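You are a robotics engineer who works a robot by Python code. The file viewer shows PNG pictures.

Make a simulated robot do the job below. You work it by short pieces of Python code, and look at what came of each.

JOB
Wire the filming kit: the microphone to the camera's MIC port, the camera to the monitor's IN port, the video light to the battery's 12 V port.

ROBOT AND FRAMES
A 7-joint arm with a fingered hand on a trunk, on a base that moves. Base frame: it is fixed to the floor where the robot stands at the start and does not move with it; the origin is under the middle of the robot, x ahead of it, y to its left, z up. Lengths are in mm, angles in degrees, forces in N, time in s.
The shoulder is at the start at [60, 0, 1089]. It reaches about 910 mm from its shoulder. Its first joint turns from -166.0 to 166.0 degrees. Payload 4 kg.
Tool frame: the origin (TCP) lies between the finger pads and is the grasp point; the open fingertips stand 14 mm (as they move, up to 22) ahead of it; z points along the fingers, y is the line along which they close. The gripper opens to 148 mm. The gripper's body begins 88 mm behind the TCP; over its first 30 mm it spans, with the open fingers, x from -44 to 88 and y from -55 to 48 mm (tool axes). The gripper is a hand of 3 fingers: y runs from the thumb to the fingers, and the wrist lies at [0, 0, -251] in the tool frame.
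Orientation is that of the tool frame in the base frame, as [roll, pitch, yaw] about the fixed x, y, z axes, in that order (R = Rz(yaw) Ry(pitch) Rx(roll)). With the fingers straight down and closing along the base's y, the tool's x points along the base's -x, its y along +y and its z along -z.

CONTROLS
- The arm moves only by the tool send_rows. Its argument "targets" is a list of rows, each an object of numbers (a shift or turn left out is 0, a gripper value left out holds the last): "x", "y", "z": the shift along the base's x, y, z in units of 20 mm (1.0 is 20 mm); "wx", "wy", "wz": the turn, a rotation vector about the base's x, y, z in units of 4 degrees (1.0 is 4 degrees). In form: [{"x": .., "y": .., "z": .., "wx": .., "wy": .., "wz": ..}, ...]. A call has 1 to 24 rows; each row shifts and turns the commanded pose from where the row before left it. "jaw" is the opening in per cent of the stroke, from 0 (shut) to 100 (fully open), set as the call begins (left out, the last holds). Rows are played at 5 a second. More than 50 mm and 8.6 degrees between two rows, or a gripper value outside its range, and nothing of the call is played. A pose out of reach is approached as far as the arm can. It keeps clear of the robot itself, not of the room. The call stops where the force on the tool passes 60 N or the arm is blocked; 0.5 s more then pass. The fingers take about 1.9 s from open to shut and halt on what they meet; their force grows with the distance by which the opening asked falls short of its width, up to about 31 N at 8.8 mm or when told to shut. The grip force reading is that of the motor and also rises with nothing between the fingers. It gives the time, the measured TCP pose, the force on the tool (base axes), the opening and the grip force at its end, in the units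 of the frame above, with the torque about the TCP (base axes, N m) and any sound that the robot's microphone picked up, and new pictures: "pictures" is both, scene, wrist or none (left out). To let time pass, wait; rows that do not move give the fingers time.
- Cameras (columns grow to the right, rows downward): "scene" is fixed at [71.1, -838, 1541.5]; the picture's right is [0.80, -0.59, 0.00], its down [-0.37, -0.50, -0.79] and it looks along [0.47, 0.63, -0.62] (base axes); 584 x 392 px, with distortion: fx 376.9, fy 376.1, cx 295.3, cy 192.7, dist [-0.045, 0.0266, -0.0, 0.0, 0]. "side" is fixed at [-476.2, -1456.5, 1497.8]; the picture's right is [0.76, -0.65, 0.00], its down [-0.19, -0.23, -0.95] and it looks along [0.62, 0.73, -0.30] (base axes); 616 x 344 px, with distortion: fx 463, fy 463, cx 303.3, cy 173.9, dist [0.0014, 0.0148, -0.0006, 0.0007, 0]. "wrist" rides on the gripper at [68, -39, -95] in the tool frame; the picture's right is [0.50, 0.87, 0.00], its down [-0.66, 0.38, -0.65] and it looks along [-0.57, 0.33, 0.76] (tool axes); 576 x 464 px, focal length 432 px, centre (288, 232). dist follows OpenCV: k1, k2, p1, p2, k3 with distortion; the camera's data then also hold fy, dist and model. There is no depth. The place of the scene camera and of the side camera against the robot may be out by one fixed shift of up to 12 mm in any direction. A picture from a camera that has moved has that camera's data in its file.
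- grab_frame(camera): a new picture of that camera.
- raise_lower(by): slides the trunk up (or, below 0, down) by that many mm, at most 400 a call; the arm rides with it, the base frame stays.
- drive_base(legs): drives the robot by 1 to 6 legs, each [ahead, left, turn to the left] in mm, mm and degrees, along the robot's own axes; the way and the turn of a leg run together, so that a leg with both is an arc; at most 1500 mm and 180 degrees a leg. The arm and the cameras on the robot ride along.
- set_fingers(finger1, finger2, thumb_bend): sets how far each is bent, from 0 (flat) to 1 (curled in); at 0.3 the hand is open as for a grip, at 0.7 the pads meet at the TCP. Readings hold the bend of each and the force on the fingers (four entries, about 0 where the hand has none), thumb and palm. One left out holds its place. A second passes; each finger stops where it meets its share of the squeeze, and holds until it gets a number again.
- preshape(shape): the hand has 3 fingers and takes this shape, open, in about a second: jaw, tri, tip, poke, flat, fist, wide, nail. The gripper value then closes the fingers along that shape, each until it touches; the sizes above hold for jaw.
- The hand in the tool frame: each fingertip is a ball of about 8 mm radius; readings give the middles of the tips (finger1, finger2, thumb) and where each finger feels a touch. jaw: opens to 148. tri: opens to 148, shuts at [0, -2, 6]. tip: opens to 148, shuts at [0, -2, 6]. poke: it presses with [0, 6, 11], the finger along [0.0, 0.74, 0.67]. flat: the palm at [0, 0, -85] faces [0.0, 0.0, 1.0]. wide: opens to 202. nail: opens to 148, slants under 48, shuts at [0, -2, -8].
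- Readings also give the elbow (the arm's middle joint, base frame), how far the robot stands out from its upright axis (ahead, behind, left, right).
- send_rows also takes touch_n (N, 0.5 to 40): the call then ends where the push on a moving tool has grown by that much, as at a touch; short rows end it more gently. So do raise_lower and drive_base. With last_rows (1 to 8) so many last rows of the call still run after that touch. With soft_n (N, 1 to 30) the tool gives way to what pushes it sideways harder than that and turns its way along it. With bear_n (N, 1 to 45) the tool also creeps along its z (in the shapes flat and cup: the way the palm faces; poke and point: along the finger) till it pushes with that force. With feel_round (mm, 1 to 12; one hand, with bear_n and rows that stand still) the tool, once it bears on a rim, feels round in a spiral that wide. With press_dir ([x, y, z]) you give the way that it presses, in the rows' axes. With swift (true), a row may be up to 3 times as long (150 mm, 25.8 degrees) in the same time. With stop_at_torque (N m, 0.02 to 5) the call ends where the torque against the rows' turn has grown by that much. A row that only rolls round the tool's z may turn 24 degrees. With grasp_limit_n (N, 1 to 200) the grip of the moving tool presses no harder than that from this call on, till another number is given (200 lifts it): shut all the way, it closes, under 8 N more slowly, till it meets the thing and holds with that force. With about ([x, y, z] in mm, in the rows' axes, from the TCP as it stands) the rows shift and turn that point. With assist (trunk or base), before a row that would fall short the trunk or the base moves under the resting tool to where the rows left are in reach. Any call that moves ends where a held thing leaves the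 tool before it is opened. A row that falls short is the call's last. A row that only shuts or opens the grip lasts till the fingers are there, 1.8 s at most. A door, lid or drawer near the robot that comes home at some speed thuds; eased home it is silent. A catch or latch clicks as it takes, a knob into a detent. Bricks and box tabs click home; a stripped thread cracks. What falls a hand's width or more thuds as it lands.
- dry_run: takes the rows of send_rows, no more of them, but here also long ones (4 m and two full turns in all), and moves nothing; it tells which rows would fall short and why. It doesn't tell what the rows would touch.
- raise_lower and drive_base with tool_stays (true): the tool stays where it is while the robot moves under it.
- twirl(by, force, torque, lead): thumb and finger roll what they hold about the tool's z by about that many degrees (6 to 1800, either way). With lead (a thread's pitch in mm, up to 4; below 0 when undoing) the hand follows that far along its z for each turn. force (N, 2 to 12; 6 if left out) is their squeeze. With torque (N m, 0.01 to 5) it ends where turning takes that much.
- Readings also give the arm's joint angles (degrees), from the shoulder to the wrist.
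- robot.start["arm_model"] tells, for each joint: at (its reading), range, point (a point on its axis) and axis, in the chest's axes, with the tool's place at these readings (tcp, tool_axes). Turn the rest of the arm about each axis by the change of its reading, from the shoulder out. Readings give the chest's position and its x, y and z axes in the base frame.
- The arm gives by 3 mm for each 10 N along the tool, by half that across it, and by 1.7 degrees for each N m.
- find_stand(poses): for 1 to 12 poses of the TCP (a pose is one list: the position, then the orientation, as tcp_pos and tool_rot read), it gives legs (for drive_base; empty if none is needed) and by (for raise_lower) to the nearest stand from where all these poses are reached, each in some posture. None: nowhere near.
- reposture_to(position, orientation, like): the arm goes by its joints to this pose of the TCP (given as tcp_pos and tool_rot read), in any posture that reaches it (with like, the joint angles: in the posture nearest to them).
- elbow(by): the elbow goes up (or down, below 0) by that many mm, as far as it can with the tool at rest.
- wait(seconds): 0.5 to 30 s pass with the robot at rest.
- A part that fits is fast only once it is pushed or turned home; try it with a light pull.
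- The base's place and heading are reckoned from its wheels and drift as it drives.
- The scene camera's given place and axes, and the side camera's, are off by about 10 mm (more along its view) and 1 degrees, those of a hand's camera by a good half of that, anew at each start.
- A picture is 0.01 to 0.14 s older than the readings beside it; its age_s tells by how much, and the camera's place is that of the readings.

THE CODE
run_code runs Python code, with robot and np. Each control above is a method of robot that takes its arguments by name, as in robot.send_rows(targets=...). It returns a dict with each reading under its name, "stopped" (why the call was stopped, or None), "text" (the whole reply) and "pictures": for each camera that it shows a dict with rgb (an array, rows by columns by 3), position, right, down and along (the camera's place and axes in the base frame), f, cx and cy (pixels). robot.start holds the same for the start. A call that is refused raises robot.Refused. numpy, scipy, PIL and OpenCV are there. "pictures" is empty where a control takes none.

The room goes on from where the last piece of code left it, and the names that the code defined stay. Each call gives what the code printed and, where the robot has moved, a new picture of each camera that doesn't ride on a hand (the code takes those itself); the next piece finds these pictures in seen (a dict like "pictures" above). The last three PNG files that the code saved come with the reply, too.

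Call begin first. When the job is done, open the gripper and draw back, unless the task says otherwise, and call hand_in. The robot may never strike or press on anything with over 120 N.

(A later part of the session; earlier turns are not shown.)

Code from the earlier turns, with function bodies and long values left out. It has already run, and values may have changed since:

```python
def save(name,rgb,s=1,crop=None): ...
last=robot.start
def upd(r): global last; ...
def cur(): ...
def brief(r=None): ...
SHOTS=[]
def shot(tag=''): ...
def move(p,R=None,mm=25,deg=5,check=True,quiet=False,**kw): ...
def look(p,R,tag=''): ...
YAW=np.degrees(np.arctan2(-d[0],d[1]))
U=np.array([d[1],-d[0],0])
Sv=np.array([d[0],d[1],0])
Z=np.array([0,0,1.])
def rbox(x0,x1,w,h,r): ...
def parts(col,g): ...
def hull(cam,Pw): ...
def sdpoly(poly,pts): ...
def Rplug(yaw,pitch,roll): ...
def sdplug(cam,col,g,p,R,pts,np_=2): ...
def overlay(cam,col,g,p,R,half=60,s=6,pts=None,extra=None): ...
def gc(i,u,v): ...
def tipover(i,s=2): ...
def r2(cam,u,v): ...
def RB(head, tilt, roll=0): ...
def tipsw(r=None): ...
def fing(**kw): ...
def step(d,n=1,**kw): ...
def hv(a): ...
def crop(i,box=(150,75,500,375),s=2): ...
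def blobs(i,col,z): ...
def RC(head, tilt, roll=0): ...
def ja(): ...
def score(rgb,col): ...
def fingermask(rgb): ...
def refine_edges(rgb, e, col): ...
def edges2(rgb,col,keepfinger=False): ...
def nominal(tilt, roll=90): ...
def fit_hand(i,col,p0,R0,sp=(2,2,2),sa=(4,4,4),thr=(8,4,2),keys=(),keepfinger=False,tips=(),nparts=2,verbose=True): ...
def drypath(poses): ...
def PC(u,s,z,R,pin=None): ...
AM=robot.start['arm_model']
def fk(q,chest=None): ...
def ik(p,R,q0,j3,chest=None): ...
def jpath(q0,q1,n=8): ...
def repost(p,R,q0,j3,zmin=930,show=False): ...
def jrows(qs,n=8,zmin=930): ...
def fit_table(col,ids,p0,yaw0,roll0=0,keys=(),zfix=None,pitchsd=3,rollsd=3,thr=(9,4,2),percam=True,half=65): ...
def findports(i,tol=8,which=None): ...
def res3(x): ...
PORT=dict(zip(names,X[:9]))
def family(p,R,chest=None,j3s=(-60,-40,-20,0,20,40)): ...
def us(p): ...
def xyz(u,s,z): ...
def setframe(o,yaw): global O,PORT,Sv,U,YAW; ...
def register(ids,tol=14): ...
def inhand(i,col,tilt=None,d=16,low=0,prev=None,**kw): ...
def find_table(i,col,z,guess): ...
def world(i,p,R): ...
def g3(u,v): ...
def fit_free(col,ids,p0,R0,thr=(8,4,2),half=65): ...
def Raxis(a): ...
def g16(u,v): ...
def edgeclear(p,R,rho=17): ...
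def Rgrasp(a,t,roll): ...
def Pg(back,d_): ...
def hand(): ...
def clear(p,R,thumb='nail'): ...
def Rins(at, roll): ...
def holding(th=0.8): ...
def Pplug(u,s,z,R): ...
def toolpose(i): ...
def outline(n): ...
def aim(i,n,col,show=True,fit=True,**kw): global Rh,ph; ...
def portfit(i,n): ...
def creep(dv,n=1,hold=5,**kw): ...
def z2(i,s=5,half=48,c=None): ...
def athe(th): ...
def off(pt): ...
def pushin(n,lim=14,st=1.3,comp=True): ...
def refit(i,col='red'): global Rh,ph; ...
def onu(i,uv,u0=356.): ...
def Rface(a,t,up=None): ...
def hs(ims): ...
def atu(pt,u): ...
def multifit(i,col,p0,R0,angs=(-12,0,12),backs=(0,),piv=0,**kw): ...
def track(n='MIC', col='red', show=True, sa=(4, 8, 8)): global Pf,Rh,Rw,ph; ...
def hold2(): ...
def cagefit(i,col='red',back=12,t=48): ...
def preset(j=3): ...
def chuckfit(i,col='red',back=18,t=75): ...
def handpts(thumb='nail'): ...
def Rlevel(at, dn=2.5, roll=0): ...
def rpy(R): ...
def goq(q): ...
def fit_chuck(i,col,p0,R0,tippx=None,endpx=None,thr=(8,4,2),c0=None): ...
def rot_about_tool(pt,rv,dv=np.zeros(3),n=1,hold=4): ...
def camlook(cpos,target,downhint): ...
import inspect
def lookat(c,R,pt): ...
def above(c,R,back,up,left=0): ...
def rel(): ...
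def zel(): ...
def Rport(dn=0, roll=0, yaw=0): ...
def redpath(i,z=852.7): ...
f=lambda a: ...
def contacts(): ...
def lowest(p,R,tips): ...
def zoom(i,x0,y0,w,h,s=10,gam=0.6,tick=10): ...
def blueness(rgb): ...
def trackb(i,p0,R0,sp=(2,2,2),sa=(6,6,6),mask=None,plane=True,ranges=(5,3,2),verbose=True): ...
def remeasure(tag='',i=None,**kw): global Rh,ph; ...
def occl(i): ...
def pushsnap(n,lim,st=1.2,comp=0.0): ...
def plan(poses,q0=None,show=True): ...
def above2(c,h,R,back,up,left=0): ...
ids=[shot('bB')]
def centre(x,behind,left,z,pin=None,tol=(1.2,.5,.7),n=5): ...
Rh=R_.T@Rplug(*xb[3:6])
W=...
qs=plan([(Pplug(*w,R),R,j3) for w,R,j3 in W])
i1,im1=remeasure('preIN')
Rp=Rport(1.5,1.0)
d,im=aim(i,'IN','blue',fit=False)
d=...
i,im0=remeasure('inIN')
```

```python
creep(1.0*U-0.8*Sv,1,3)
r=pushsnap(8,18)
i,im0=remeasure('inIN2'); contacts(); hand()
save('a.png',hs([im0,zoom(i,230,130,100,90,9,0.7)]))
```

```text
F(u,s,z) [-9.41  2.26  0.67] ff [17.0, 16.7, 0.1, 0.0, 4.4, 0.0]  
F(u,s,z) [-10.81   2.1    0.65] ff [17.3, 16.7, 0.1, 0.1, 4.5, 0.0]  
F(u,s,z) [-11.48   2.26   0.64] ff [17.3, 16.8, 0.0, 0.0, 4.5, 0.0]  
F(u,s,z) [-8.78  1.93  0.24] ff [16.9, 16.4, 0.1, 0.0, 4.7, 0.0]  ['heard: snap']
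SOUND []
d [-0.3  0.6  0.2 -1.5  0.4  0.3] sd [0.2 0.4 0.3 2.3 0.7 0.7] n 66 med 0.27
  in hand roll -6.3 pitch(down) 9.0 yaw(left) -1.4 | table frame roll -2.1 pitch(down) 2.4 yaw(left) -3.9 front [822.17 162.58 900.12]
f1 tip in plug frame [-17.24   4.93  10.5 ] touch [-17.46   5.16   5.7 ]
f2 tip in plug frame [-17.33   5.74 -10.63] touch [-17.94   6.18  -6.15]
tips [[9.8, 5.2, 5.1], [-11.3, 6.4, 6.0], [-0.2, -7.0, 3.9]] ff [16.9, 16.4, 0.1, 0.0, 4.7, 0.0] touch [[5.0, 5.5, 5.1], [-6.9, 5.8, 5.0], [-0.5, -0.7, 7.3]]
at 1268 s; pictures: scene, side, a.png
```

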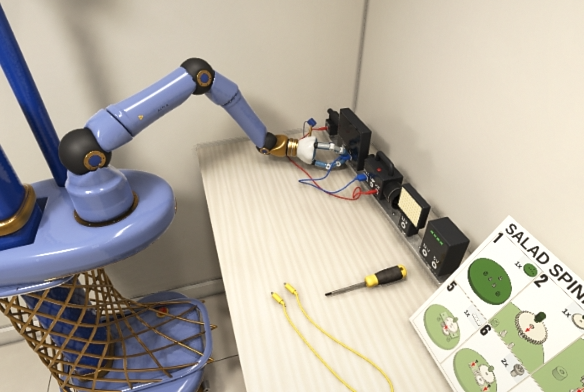

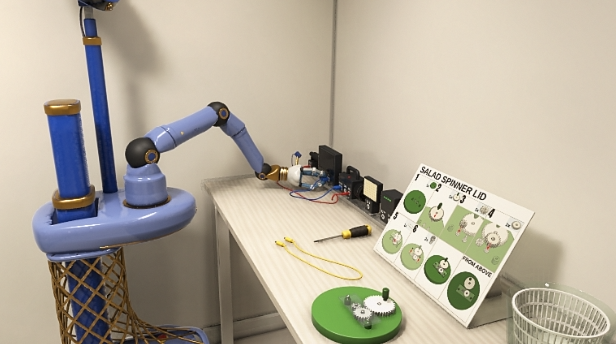

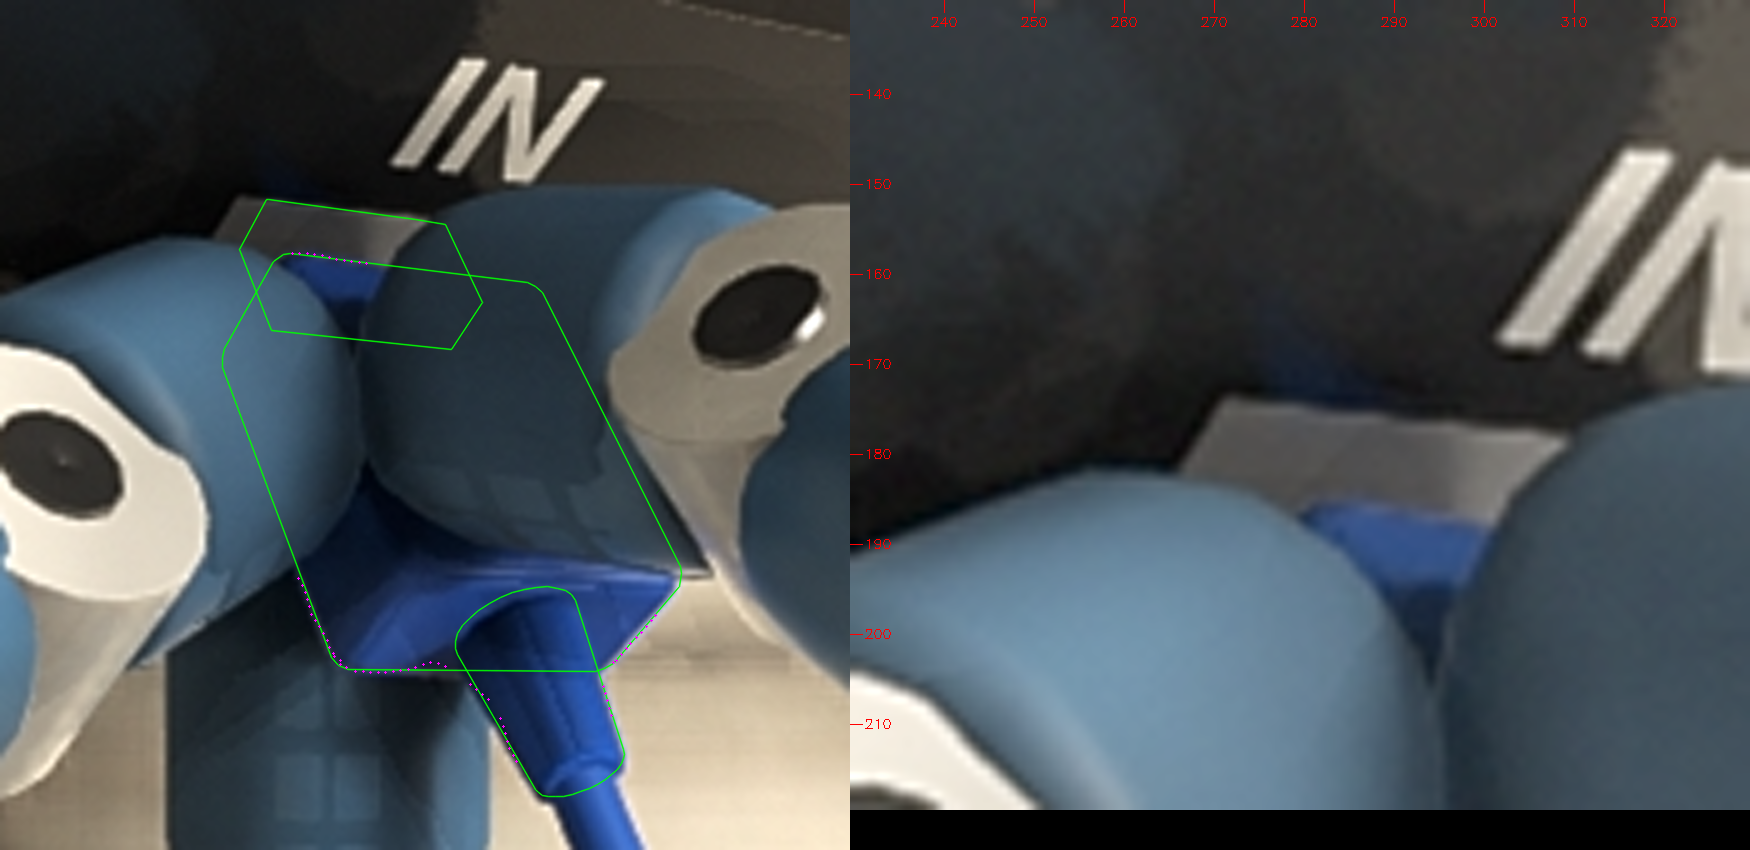

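```python
r=pushsnap(5,14.5,st=1.1)
i,im0=remeasure('homeIN')
for k in range(8):
    r=creep(-1.6*U,1,3)
    if np.array(r['mean force'])@U>1.5: break
i,im1=remeasure('pullIN')
creep(3.0*U,2,3); r=pushsnap(5,11,st=1.3)
creep(-3.5*U,2,3)
upd(robot.send_rows(targets=[{}]*5,jaw=12)); brief(); hand()
p,R=cur()
creep(-R[:,2]*8+Sv*1,2,2,touch_n=3); hand()
creep(-R[:,2]*14+Sv*6,3,2,touch_n=3); hand()
i=shot('offIN'); save('a.png',hs([im0,im1])); save('b.png',SHOTS[i]['cam']['rgb'],2)
```

```text
F(u,s,z) [-9.69  1.1   0.  ] ff [17.0, 16.6, 0.0, 0.0, 4.5, 0.0]  
F(u,s,z) [-12.05   1.25   0.37] ff [17.1, 16.8, 0.0, 0.0, 4.7, 0.0]  
F(u,s,z) [-14.69   0.93  -0.2 ] ff [18.0, 17.6, 0.0, 0.1, 3.9, 0.0]  
d [-0.9 -0.   0.2  1.8 -1.5  1.7] sd [0.2 0.4 0.3 2.3 0.8 0.7] n 69 med 0.17
  in hand roll -4.7 pitch(down) 7.1 yaw(left) -2.7 | table frame roll -0.1 pitch(down) 1.0 yaw(left) -2.2 front [823.36 163.53 900.45]
F(u,s,z) [-11.11   1.    -0.23] ff [17.3, 17.0, 0.0, 0.0, 4.1, 0.0]  
F(u,s,z) [-9.09  1.03  0.31] ff [17.0, 16.8, 0.0, 0.0, 3.9, 0.0]  
F(u,s,z) [-3.64  1.73  0.55] ff [16.1, 15.7, 0.0, 0.1, 3.8, 0.0]  
F(u,s,z) [-0.61  1.86  0.41] ff [15.2, 14.8, 0.0, 0.0, 4.0, 0.1]  
F(u,s,z) [2.05 1.64 0.69] ff [14.7, 14.1, 0.1, 0.1, 4.0, 0.0]  
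d [ 2.   0.8 -0.1 -0.2  0.5  2.5] sd [0.2 0.4 0.3 1.9 0.7 0.7] n 67 med 0.19
  in hand roll -4.8 pitch(down) 4.7 yaw(left) -2.0 | table frame roll -0.3 pitch(down) 1.4 yaw(left) 0.6 front [824.7  161.96 899.66]
F(u,s,z) [-3.68  1.53  0.55] ff [15.3, 14.8, 0.0, 0.1, 3.8, 0.0]  
F(u,s,z) [-6.01  1.51  0.34] ff [15.6, 15.2, 0.1, 0.0, 3.8, 0.0]  
F(u,s,z) [-7.47  1.44  0.78] ff [15.7, 15.2, 0.1, 0.0, 3.8, 0.0]  
F(u,s,z) [-9.77  1.59  0.16] ff [16.1, 15.8, 0.0, 0.1, 3.9, 0.1]  
F(u,s,z) [-12.42   1.49   0.47] ff [17.1, 16.8, 0.0, 0.1, 3.9, 0.0]  
F(u,s,z) [-5.37  2.22  0.74] ff [16.6, 15.9, 0.1, 0.0, 4.0, 0.0]  
t 1283.8 p [817.9, -90.0, 901.4] rot [-153.3, -84.5, -70.1] F [-2.7, 0.4, -0.7] T [-0.01, 0.0, 0.03] w 16.4 g 0.0 stop None
tips [[14.4, 7.9, 6.3], [-13.8, 7.7, 5.6], [0.3, -14.8, 5.7]] ff [0.1, 0.0, 0.0, 0.0, 3.3, 0.0] touch [None, None, [5.2, -16.8, 14.9]]
F(u,s,z) [-0.37  0.02 -0.17] ff [0.0, 0.1, 0.0, 0.0, 0.0, 0.0]  
tips [[14.4, 7.9, 6.3], [-13.8, 7.7, 5.6], [-0.2, -17.2, 5.7]] ff [0.0, 0.1, 0.0, 0.0, 0.0, 0.0] touch None
F(u,s,z) [-0.38 -0.07  0.16] ff [0.0, 0.1, 0.0, 0.0, 0.0, 0.1]  
tips [[14.4, 7.9, 6.3], [-13.8, 7.7, 5.6], [-0.2, -17.2, 5.7]] ff [0.0, 0.1, 0.0, 0.0, 0.0, 0.1] touch None
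at 1286 s; pictures: scene, side, a.png, b.png
```

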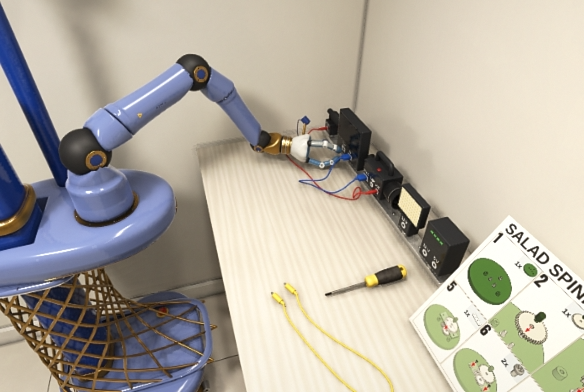

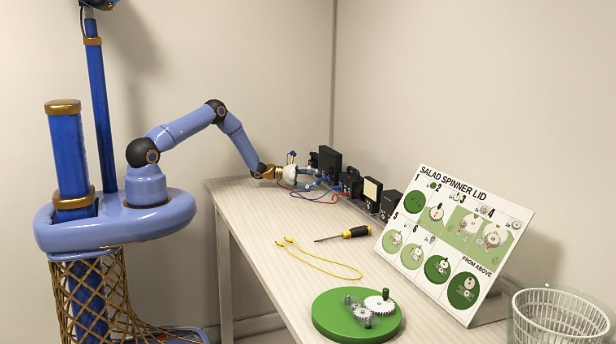

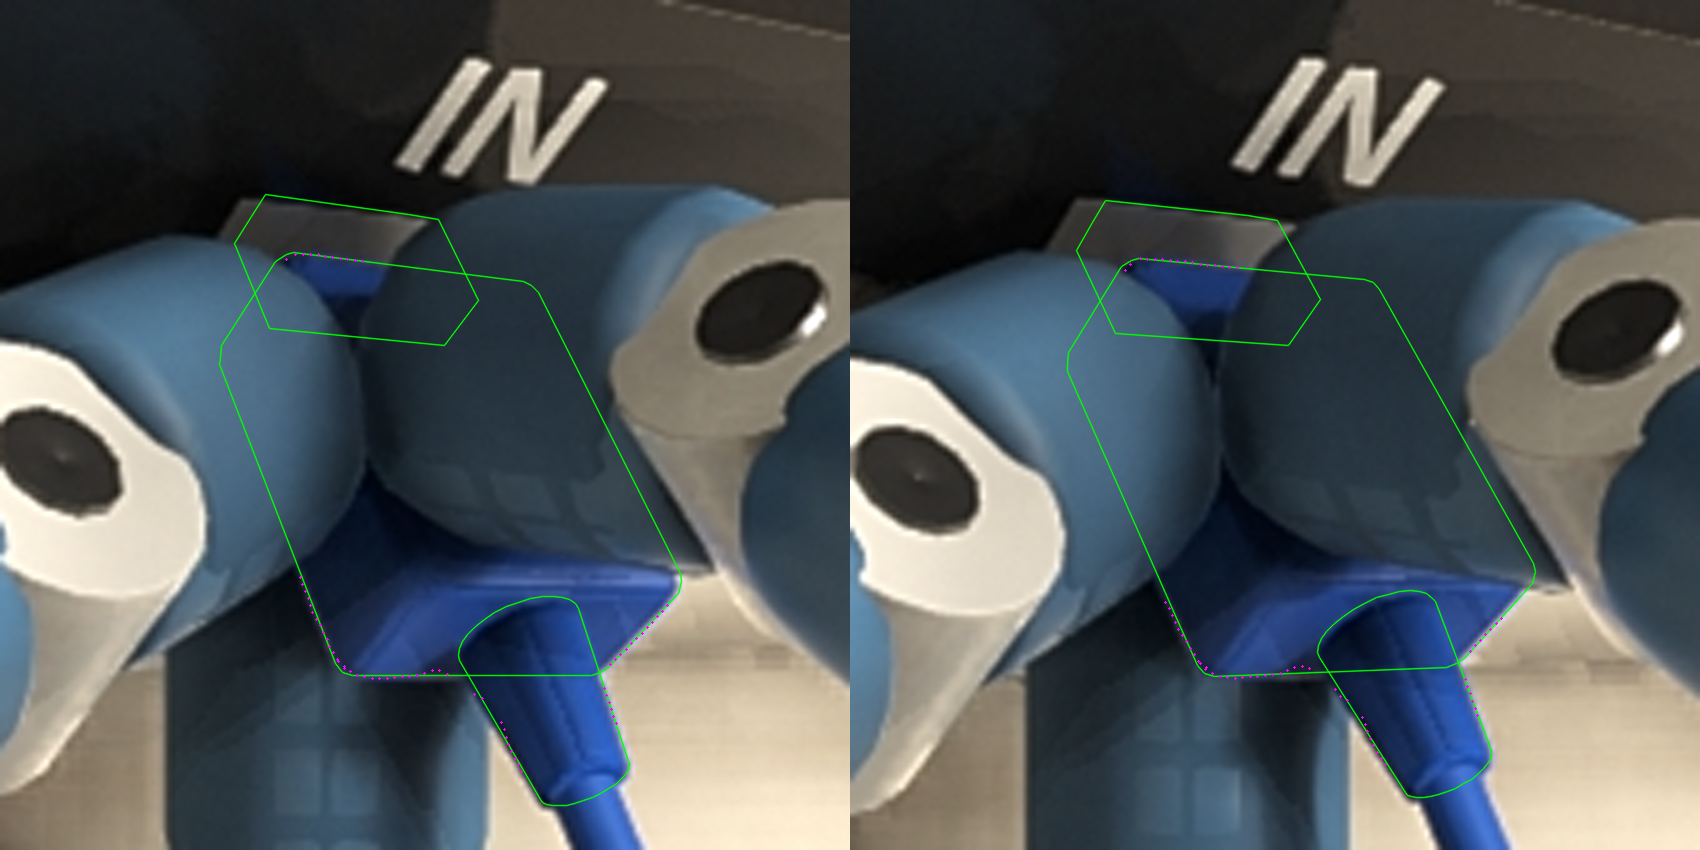

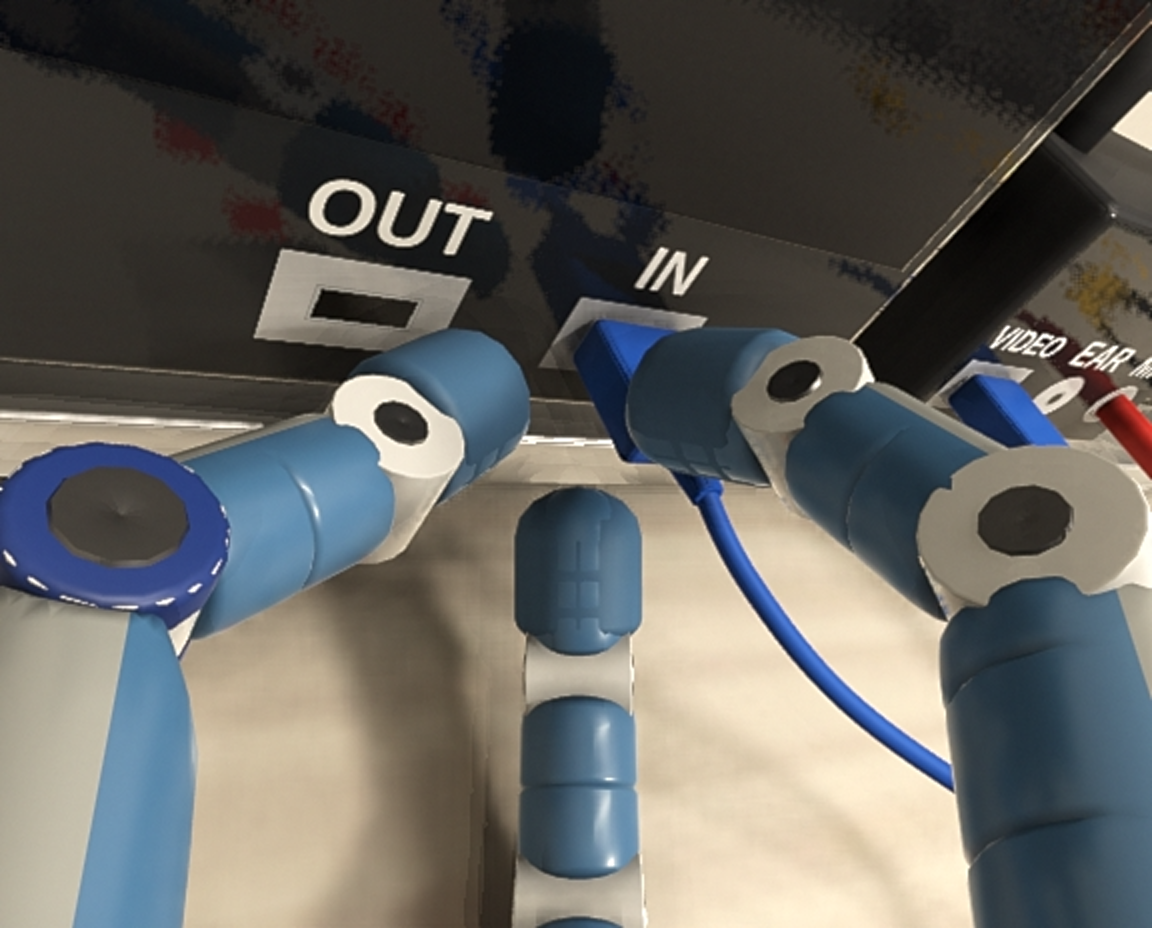

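```python
creep(Sv*16+Z*4-U*4,3,1,touch_n=3)
p,R=cur(); move(p+Z*40-U*12,R,mm=12,touch_n=3)
upd(robot.send_rows(targets=[{}]*4,jaw=40,grasp_limit_n=200))
i=shot('IN done'); ja()
a,b,ims=fit_free('blue',[i],PORT['IN'],Rplug(YAW,0,0))
c,R_,dx,pts_=portfit(i,'IN'); pw=SHOTS[i]['p']+SHOTS[i]['R']@c; print('port',us(pw),'plug',us(a))
save('a.png',hs([SHOTS[i]['cam']['rgb']]+ims),1.6)
```

```text
F(u,s,z) [0.06 0.13 0.1 ] ff [0.0, 0.1, 0.0, 0.0, 0.1, 0.1]  
t 1289.5 p [796.4, -49.2, 948.1] rot [-153.4, -84.4, -69.8] F [-1.1, 0.0, -0.7] T [0.0, 0.01, -0.02] w 17.8 g 0.0 stop None
J [-33.8, 59.1, -11.2, 92.2, -118.8, 61.0, -107.6] elbow [ 358.37  262.07 1232.05]
blue us [824.36 165.05 900.94] head -18.3 droop 0.8 off [-0.  0.  0.] n [158]
ring scale 1.007 port [824.97 162.89 899.44] plug [824.36 165.05 900.94]
at 1291 s; pictures: scene, side, a.png
```

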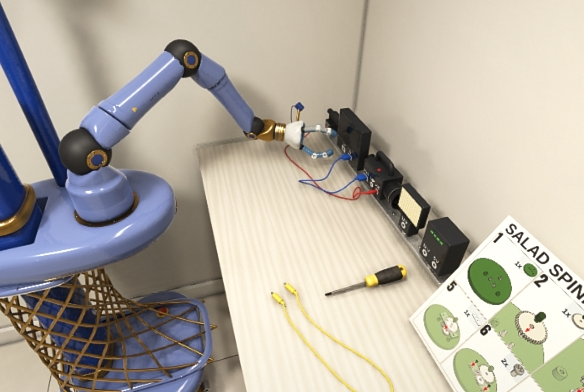

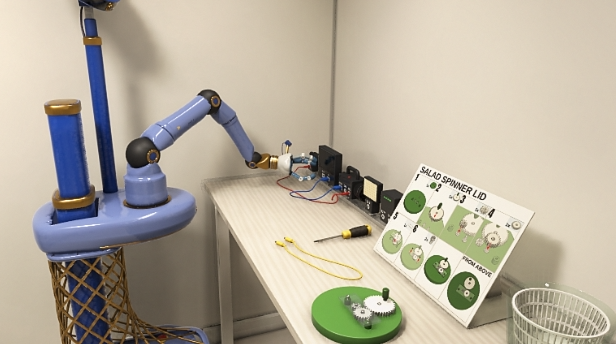

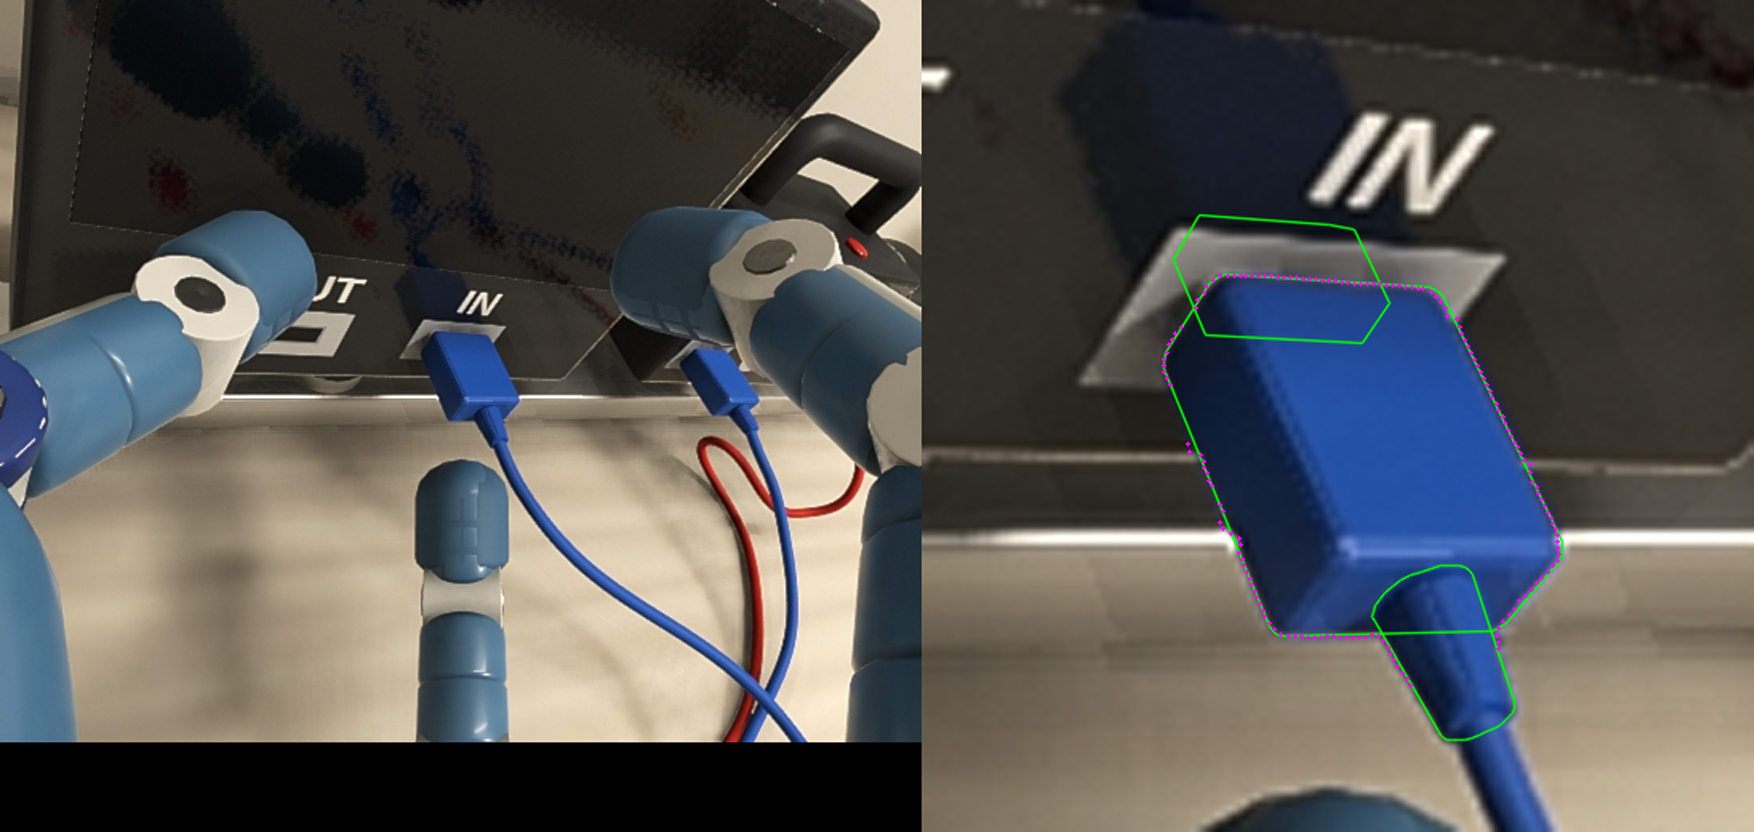

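```python
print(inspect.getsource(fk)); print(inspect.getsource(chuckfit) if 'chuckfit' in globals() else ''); 
p,R=cur(); move(p-U*70+Z*70,R)
qs=plan([(xyz(620,20,1030),RC(-45,40,-30),0),(xyz(520,-150,1010),RC(-84.4,5,0),20)])
for q in qs: goq(q)
for b in(0.3,0.2,0.1,0.0):
    fing(finger1=0.62,finger2=0.62,thumb_bend=b)
i=shot('yel'); save('a.png',SHOTS[i]['cam']['rgb'],2)
```

```text
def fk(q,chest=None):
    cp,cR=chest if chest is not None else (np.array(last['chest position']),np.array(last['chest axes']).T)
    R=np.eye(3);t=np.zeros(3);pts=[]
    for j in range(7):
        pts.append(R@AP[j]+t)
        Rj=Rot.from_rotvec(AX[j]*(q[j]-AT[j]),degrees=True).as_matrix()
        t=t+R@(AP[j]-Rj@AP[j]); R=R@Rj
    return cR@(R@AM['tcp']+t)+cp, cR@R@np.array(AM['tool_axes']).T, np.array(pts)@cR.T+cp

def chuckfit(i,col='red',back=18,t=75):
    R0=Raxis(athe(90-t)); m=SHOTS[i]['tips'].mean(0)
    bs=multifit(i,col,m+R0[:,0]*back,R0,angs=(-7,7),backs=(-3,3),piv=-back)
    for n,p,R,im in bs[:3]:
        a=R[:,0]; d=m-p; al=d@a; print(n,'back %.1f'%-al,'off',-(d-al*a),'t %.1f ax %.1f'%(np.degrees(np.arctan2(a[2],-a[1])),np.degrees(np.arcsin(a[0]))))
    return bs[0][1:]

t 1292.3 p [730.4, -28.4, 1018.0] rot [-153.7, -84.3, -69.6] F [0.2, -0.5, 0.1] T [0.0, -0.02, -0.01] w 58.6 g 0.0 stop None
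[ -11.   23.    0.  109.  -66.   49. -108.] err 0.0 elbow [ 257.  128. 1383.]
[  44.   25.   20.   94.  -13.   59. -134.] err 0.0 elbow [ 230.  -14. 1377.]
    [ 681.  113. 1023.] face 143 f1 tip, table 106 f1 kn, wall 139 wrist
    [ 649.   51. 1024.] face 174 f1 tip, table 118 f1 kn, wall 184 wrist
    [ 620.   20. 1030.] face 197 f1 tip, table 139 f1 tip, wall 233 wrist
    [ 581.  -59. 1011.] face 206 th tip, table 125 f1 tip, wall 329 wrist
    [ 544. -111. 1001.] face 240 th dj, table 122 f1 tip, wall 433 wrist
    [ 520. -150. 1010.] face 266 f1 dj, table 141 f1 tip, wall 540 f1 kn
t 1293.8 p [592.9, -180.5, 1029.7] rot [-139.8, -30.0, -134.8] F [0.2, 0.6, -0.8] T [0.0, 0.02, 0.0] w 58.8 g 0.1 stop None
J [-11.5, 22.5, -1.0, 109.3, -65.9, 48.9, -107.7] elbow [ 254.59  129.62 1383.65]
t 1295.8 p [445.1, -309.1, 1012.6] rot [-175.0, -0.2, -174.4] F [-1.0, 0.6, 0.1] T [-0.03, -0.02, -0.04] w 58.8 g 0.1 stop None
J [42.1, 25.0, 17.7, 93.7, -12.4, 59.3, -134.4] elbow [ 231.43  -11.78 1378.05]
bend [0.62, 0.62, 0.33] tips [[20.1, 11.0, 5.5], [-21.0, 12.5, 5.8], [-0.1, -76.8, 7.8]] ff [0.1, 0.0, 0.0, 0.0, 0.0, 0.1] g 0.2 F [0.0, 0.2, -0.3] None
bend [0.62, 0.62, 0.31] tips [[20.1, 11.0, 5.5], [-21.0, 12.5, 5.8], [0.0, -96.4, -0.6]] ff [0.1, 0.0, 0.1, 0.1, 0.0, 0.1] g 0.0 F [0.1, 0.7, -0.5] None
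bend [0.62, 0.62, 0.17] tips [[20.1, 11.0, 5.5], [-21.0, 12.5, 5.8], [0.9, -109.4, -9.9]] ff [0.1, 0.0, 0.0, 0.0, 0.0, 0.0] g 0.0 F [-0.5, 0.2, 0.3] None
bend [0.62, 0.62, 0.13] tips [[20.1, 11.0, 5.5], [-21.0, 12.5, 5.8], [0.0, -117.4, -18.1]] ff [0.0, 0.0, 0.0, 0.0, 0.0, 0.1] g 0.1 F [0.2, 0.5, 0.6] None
at 1300 s; pictures: scene, side, a.png
```

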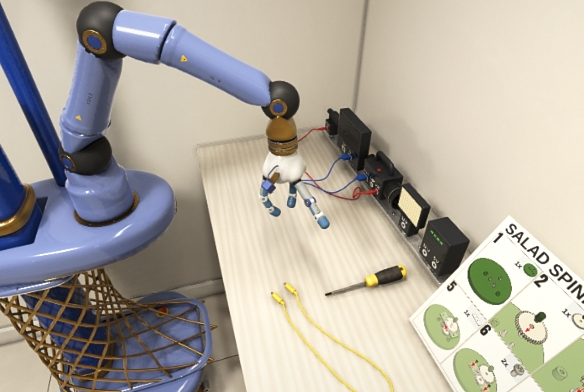

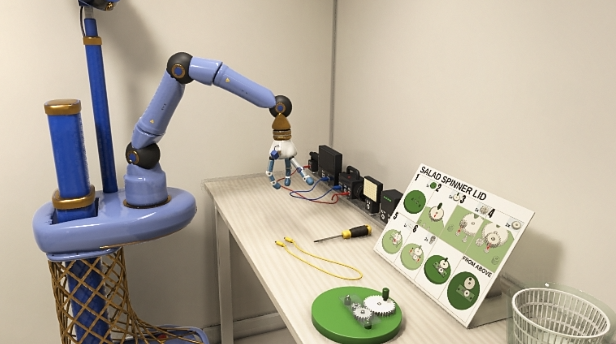

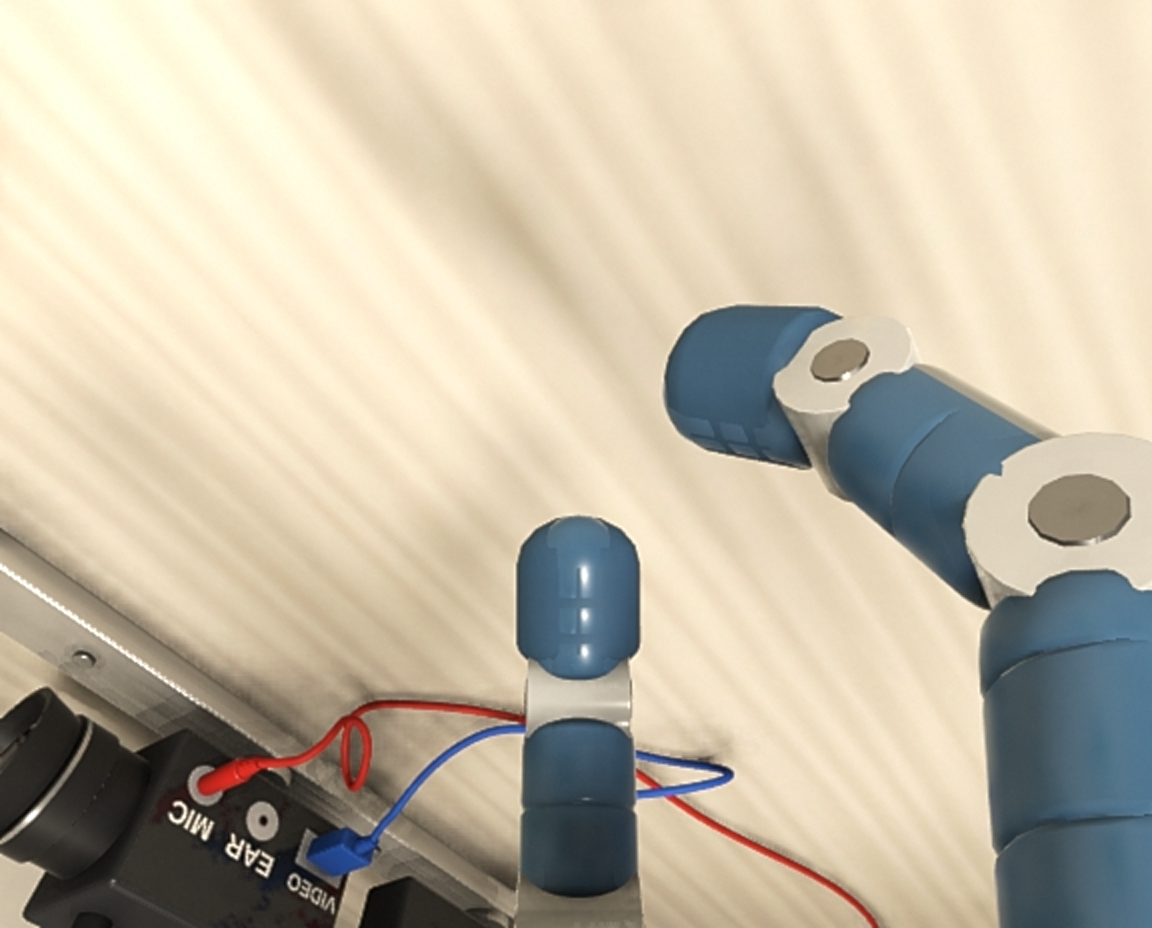

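```python
def chestat(u,s,z=1086,head=None):
    h=YAW if head is None else head
    return xyz(u,s,z),Rplug(h,0,0)
LIM=np.array(AM['range'])
def sols(p,R,chest,j3s=(-60,-40,-20,0,20,40,60)):
    out=[]
    for j3 in j3s:
        q,e=ik(p,R,[0,60,j3,90,30,40,60],j3,chest)
        if e>1: continue
        q2=q.copy(); q2[4]+=180;q2[5]*=-1;q2[6]+=180; q2=(q2+180)%360-180
        for qq in(q,q2):
            qq,e=ik(p,R,qq,j3,chest)
            mg=min((qq-LIM[:,0]).min(),(LIM[:,1]-qq).min())
            if e<1 and mg>5: out.append((j3,'+' if qq[5]>0 else '-',qq.round(0).astype(int).tolist(),int(mg)))
    return out
for s in(-150,-300,-450):
    ch=chestat(38,s); print('BASE s',s)
    for n in('L','B12'):
        R=RC(YAW,68,0); print(' ',n); [print('     ',o) for o in sols(PORT[n]-U*18-R@np.array([0,0,6.]),R,ch,(-40,-20,0,20,40,60))]
```

```text
BASE s -150
  L
      (-40, '-', [-26, 61, -40, 100, -13, -44, -137], 34)
      (-20, '-', [-12, 54, -20, 100, -9, -42, -158], 13)
      (20, '-', [18, 54, 20, 100, 1, -40, 162], 9)
      (40, '-', [33, 61, 40, 100, 6, -40, 140], 32)
      (60, '-', [45, 75, 60, 100, 12, -43, 113], 43)
  B12
      (-40, '+', [-13, 63, -40, 96, 156, 50, 47], 8)
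      (-40, '-', [-13, 63, -40, 96, -24, -50, -133], 39)
      (-20, '+', [0, 56, -20, 96, 155, 44, 29], 8)
      (-20, '-', [0, 56, -20, 96, -24, -44, -151], 21)
      (0, '+', [15, 54, 0, 96, 158, 39, 12], 6)
      (40, '-', [43, 63, 40, 96, -8, -31, 147], 25)
      (60, '-', [55, 75, 60, 96, 6, -31, 113], 42)
BASE s -300
  L
      (-40, '-', [-43, 63, -40, 96, 8, -32, -147], 25)
      (0, '+', [-15, 54, 0, 96, -158, 39, -12], 5)
      (20, '+', [0, 56, 20, 96, -156, 44, -29], 8)
      (20, '-', [0, 56, 20, 96, 24, -44, 151], 21)
      (40, '-', [14, 63, 40, 96, 24, -50, 133], 39)
      (40, '+', [14, 63, 40, 96, -156, 50, -47], 8)
      (60, '-', [25, 75, 60, 96, 21, -57, 113], 42)
  B12
      (-40, '-', [-32, 61, -40, 100, -6, -41, -140], 32)
      (-20, '-', [-18, 54, -20, 100, -1, -40, -162], 9)
      (20, '-', [12, 54, 20, 100, 9, -41, 158], 13)
      (40, '-', [27, 61, 40, 100, 12, -44, 137], 34)
      (60, '-', [39, 75, 60, 100, 15, -48, 113], 43)
BASE s -450
  L
      (-40, '+', [-54, 68, -40, 80, -132, 18, 2], 32)
      (-20, '+', [-43, 62, -20, 80, -127, 28, -19], 37)
      (-20, '-', [-43, 62, -20, 80, 53, -28, 161], 10)
      (0, '-', [-30, 60, 0, 80, 51, -37, 148], 24)
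      (0, '+', [-30, 60, 0, 80, -129, 37, -32], 34)
      (20, '-', [-18, 62, 20, 80, 46, -46, 136], 36)
      (20, '+', [-18, 62, 20, 80, -134, 46, -44], 30)
      (40, '-', [-6, 68, 40, 80, 39, -54, 124], 48)
      (40, '+', [-6, 68, 40, 80, -141, 54, -56], 23)
      (60, '-', [3, 79, 60, 80, 30, -63, 110], 38)
      (60, '+', [3, 79, 60, 80, -150, 63, -70], 13)
  B12
      (-40, '-', [-48, 64, -40, 92, 17, -27, -152], 19)
      (-20, '+', [-34, 57, -20, 92, -153, 32, 1], 11)
      (0, '+', [-20, 55, 0, 92, -149, 38, -18], 15)
      (0, '-', [-20, 55, 0, 92, 31, -38, 162], 9)
      (20, '+', [-6, 57, 20, 92, -148, 45, -34], 15)
      (20, '-', [-6, 57, 20, 92, 32, -45, 146], 25)
      (40, '-', [7, 64, 40, 92, 29, -52, 130], 41)
      (40, '+', [7, 64, 40, 92, -151, 52, -50], 13)
      (60, '-', [18, 76, 60, 92, 24, -59, 112], 41)
      (60, '+', [18, 76, 60, 92, -156, 60, -68], 8)
at 1300 s; pictures: none, as the robot has not moved
```

```python
fing(thumb_bend=0.5)
ch=chestat(38,-470)
for nm,p,R in(('pick',xyz(490,-255,866),RC(-84.4,-5,0)),('yawed',xyz(530,-190,890),RC(YAW-10,0,0)),('tilt70',xyz(530,-190,885),RC(YAW-10,70,0)),('tilt30',xyz(530,-190,885),RC(YAW-10,30,0))):
    print(nm); [print('    ',o) for o in sols(p,R,ch,(-20,0,20,40)) if o[1]=='+']
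print(last['robot x, y, heading'],us(np.r_[last['robot x, y, heading'][:2],0]),YAW)
q=np.array(last['joint angles']); q[0]=-5; q[2]=10; q[1]=20
print(us(fk(q)[0])); goq(q)
h=last['robot x, y, heading'][2]; b=np.r_[last['robot x, y, heading'][:2],0]; d=xyz(38,-470,0)-b; d[2]=0
r=upd(robot.drive_base(legs=[[float(d@hv(h)),float(d@hv(h+90)),0]])); brief(); print(last['robot x, y, heading'],us(np.r_[last['robot x, y, heading'][:2],0]),us(cur()[0]))
```

```text
bend [0.62, 0.62, 0.5] tips [[20.1, 11.0, 5.5], [-21.0, 12.5, 5.8], [0.1, -52.2, 7.4]] ff [0.0, 0.0, 0.0, 0.0, 0.0, 0.0] g 0.0 F [0.1, 0.4, 0.4] None
pick
     (-20, '+', [-42, 35, -20, 108, 25, 41, -108], 38)
     (0, '+', [-26, 34, 0, 108, 8, 39, -94], 38)
     (20, '+', [-10, 35, 20, 108, -10, 39, -79], 38)
     (40, '+', [5, 40, 40, 108, -30, 42, -64], 38)
yawed
     (-20, '+', [-47, 41, -20, 90, 17, 51, -149], 22)
     (0, '+', [-33, 40, 0, 90, 0, 50, -137], 34)
     (20, '+', [-19, 41, 20, 90, -17, 51, -125], 47)
     (40, '+', [-6, 47, 40, 90, -34, 56, -113], 56)
tilt70
     (-20, '+', [-76, 51, -20, 120, -102, 52, -8], 27)
     (0, '+', [-58, 49, 0, 120, -108, 66, -12], 27)
     (20, '+', [-40, 51, 20, 120, -114, 79, -17], 27)
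     (40, '+', [-23, 59, 40, 120, -123, 94, -25], 20)
tilt30
     (-20, '+', [-61, 35, -20, 112, -38, 22, -90], 35)
     (0, '+', [-44, 34, 0, 112, -58, 29, -75], 35)
     (20, '+', [-28, 35, 20, 112, -70, 37, -68], 35)
     (40, '+', [-13, 41, 40, 112, -81, 48, -64], 35)
[67.2, 81.6, -18.3] [ 38.08 101.55  -0.05] -18.532344028624777
[ 586.09  177.64 1051.65]
t 1303.4 p [612.2, -20.6, 1051.2] rot [-169.5, -0.7, -134.6] F [-0.6, 0.0, -1.6] T [-0.04, 0.0, 0.02] w 44.6 g 0.1 stop None
J [-3.3, 20.1, 12.3, 93.4, -13.3, 59.8, -133.5] elbow [ 245.5   113.92 1393.75]
t 1307.1 p [430.1, -560.8, 1051.6] rot [-169.5, -0.7, -134.2] F [-0.1, 0.5, -0.3] T [-0.01, -0.02, -0.01] w 44.6 g 0.1 stop None
[-118.9, -464.2, -18.2] [  35.11 -475.1    -0.05] [ 586.34 -392.2  1051.55]
at 1307 s; pictures: scene, side
```

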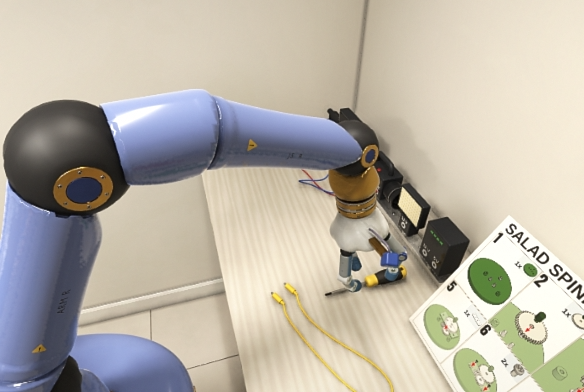

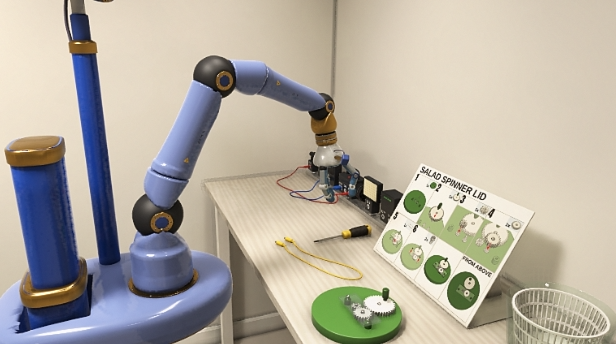

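```python
R=RC(YAW,62,0)
qs=plan([(xyz(640,-330,1030),RC(YAW-15,30,-10),15),(xyz(720,-300,975),R,15)])
for q in qs: goq(q)
upd(robot.wait(seconds=0.5)); ids=[shot('reg')]
ids.append(look(xyz(740,-200,960),R,'reg'))
ids.append(look(xyz(730,-110,965),R,'reg'))
for i in ids: print([(n,d.round(1)) for n,c,a,d in findports(i,25)])
save('a.png',hs([SHOTS[i]['cam']['rgb'] for i in ids]),1.1)
```

```text
[ -15.   27.   15.   93.  -45.   52. -114.] err 0.0 elbow [ 274. -418. 1371.]
[ -11.   37.   15.  110. -136.   38.  -34.] err 0.0 elbow [ 320. -421. 1337.]
Traceback (most recent call last):
  File "code241", line 2, in <module>
    qs=plan([(xyz(640,-330,1030),RC(YAW-15,30,-10),15),(xyz(720,-300,975),R,15)])
  File "code224", line 9, in plan
    pm,Rm,_=fk(a+(b-a)*f); print('   ',us(pm).round(0),clear(pm,Rm,'jaw'))
                                                       ~~~~~^^^^^^^^^^^^^
  File "code81", line 14, in clear
    a=min((825.4-w[0]-r,n) for w,r,n in H if w[2]-r<1020); b=min((w[2]-r-851,n) for w,r,n in H); c=min((461-w[1]-r,n) for w,r,n in H)
ValueError: min() iterable argument is empty
at 1307 s; pictures: none, as the robot has not moved
```

```python
def clear(p,R,thumb='nail'):
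    H=[(us(p+R@q),r,n) for q,r,n in handpts(thumb)]
    a=min([(825.4-w[0]-r,n) for w,r,n in H if w[2]-r<1020]+[(999,'-')]); b=min((w[2]-r-851,n) for w,r,n in H); c=min((461-w[1]-r,n) for w,r,n in H)
    # screwdriver: handle u 675..784, radius 15
    d=min((np.linalg.norm([w[0]-np.clip(w[0],690,770),w[1]+283,w[2]-866])-15-r,n) for w,r,n in H)
    return 'face %.0f %s, table %.0f %s, wall %.0f %s, screwdriver %.0f %s'%(*a,*b,*c,*d)
R=RC(YAW,62,0)
qs=plan([(xyz(640,-330,1030),RC(YAW-15,30,-10),15),(xyz(680,-310,1010),RC(YAW-5,50,-10),15),(xyz(720,-300,975),R,15)])
for q in qs: goq(q)
upd(robot.wait(seconds=0.5)); ids=[shot('reg')]
ids.append(look(xyz(740,-200,960),R,'reg'))
ids.append(look(xyz(730,-110,965),R,'reg'))
for i in ids: print([(n,d.round(1)) for n,c,a,d in findports(i,25)])
save('a.png',hs([SHOTS[i]['cam']['rgb'] for i in ids]),1.1)
```

```text
[ -15.   27.   15.   93.  -45.   52. -114.] err 0.0 elbow [ 274. -418. 1371.]
[-16.  29.  15. 106. -89.  37. -79.] err 0.0 elbow [ 279. -413. 1367.]
[ -11.   37.   15.  110. -136.   38.  -34.] err 0.0 elbow [ 320. -421. 1337.]
    [ 603. -381. 1042.] face 999 -, table 171 f1 tip, wall 746 wrist, screwdriver 178 f1 tip
    [ 621. -361. 1035.] face 197 f1 tip, table 162 f1 tip, wall 709 wrist, screwdriver 156 f1 tip
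    [ 640. -330. 1030.] face 179 f1 tip, table 155 f1 tip, wall 672 wrist, screwdriver 137 f1 tip
    [ 661. -337. 1026.] face 157 f1 tip, table 150 f1 tip, wall 672 wrist, screwdriver 127 f1 tip
    [ 675. -330. 1021.] face 142 f1 tip, table 144 f1 tip, wall 674 wrist, screwdriver 118 f1 tip
    [ 680. -310. 1010.] face 138 f1 tip, table 133 f1 tip, wall 676 wrist, screwdriver 104 f1 tip
    [ 699. -315. 1002.] face 118 f1 tip, table 125 f1 tip, wall 687 wrist, screwdriver 96 f1 tip
    [ 712. -311.  991.] face 76 th tip, table 115 f1 tip, wall 699 wrist, screwdriver 86 f1 tip
    [ 720. -300.  975.] face 70 th tip, table 101 f1 tip, wall 700 f1 kn, screwdriver 71 f1 tip
t 1308.9 p [500.1, -519.7, 1029.1] rot [-150.0, -10.0, -123.7] F [1.1, -1.0, 0.3] T [0.01, 0.03, 0.01] w 44.6 g 0.0 stop None
J [-15.4, 27.2, 14.2, 93.0, -43.8, 52.0, -114.7] elbow [ 271.68 -418.79 1369.95]
t 1310.4 p [545.1, -512.7, 1010.9] rot [-130.2, -9.9, -113.7] F [-0.4, -0.1, -0.1] T [-0.01, 0.02, -0.01] w 44.6 g 0.0 stop None
J [-17.8, 28.3, 12.5, 106.2, -87.7, 35.8, -80.2] elbow [ 275.8  -408.44 1367.15]
t 1311.8 p [586.7, -516.8, 975.7] rot [-118.0, -0.1, -108.6] F [-0.1, -0.4, -0.6] T [-0.01, 0.0, 0.02] w 44.6 g 0.1 stop None
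J [-10.5, 36.7, 16.0, 110.0, -135.4, 37.9, -35.1] elbow [ 320.98 -423.35 1335.05]
t 1313.7 p [636.1, -427.0, 959.5] rot [-118.1, 0.0, -108.8] F [0.1, -0.6, 0.5] T [0.01, 0.03, -0.01] w 44.6 g 0.1 stop None
333 [-22.1, 46.2, 15.2, 94.2, -119.5, 40.5, -47.3] [-117.4, -466.5, 1088.3]
t 1315.4 p [656.7, -337.3, 963.3] rot [-118.1, -0.1, -108.3] F [-0.1, -0.1, -0.2] T [0.01, -0.01, 0.01] w 44.6 g 0.1 stop None
334 [-30.9, 52.5, 16.6, 80.6, -106.5, 44.6, -59.4] [-117.3, -466.5, 1088.3]
[('B5', array([-7.1, 10. ])), ('B12', array([-5.5,  8.3])), ('L', array([-3.1,  6.1]))]
[('L', array([-7.4,  9.5]))]
[('EAR', array([-4.2,  8.4]))]
at 1316 s; pictures: scene, side, a.png
```

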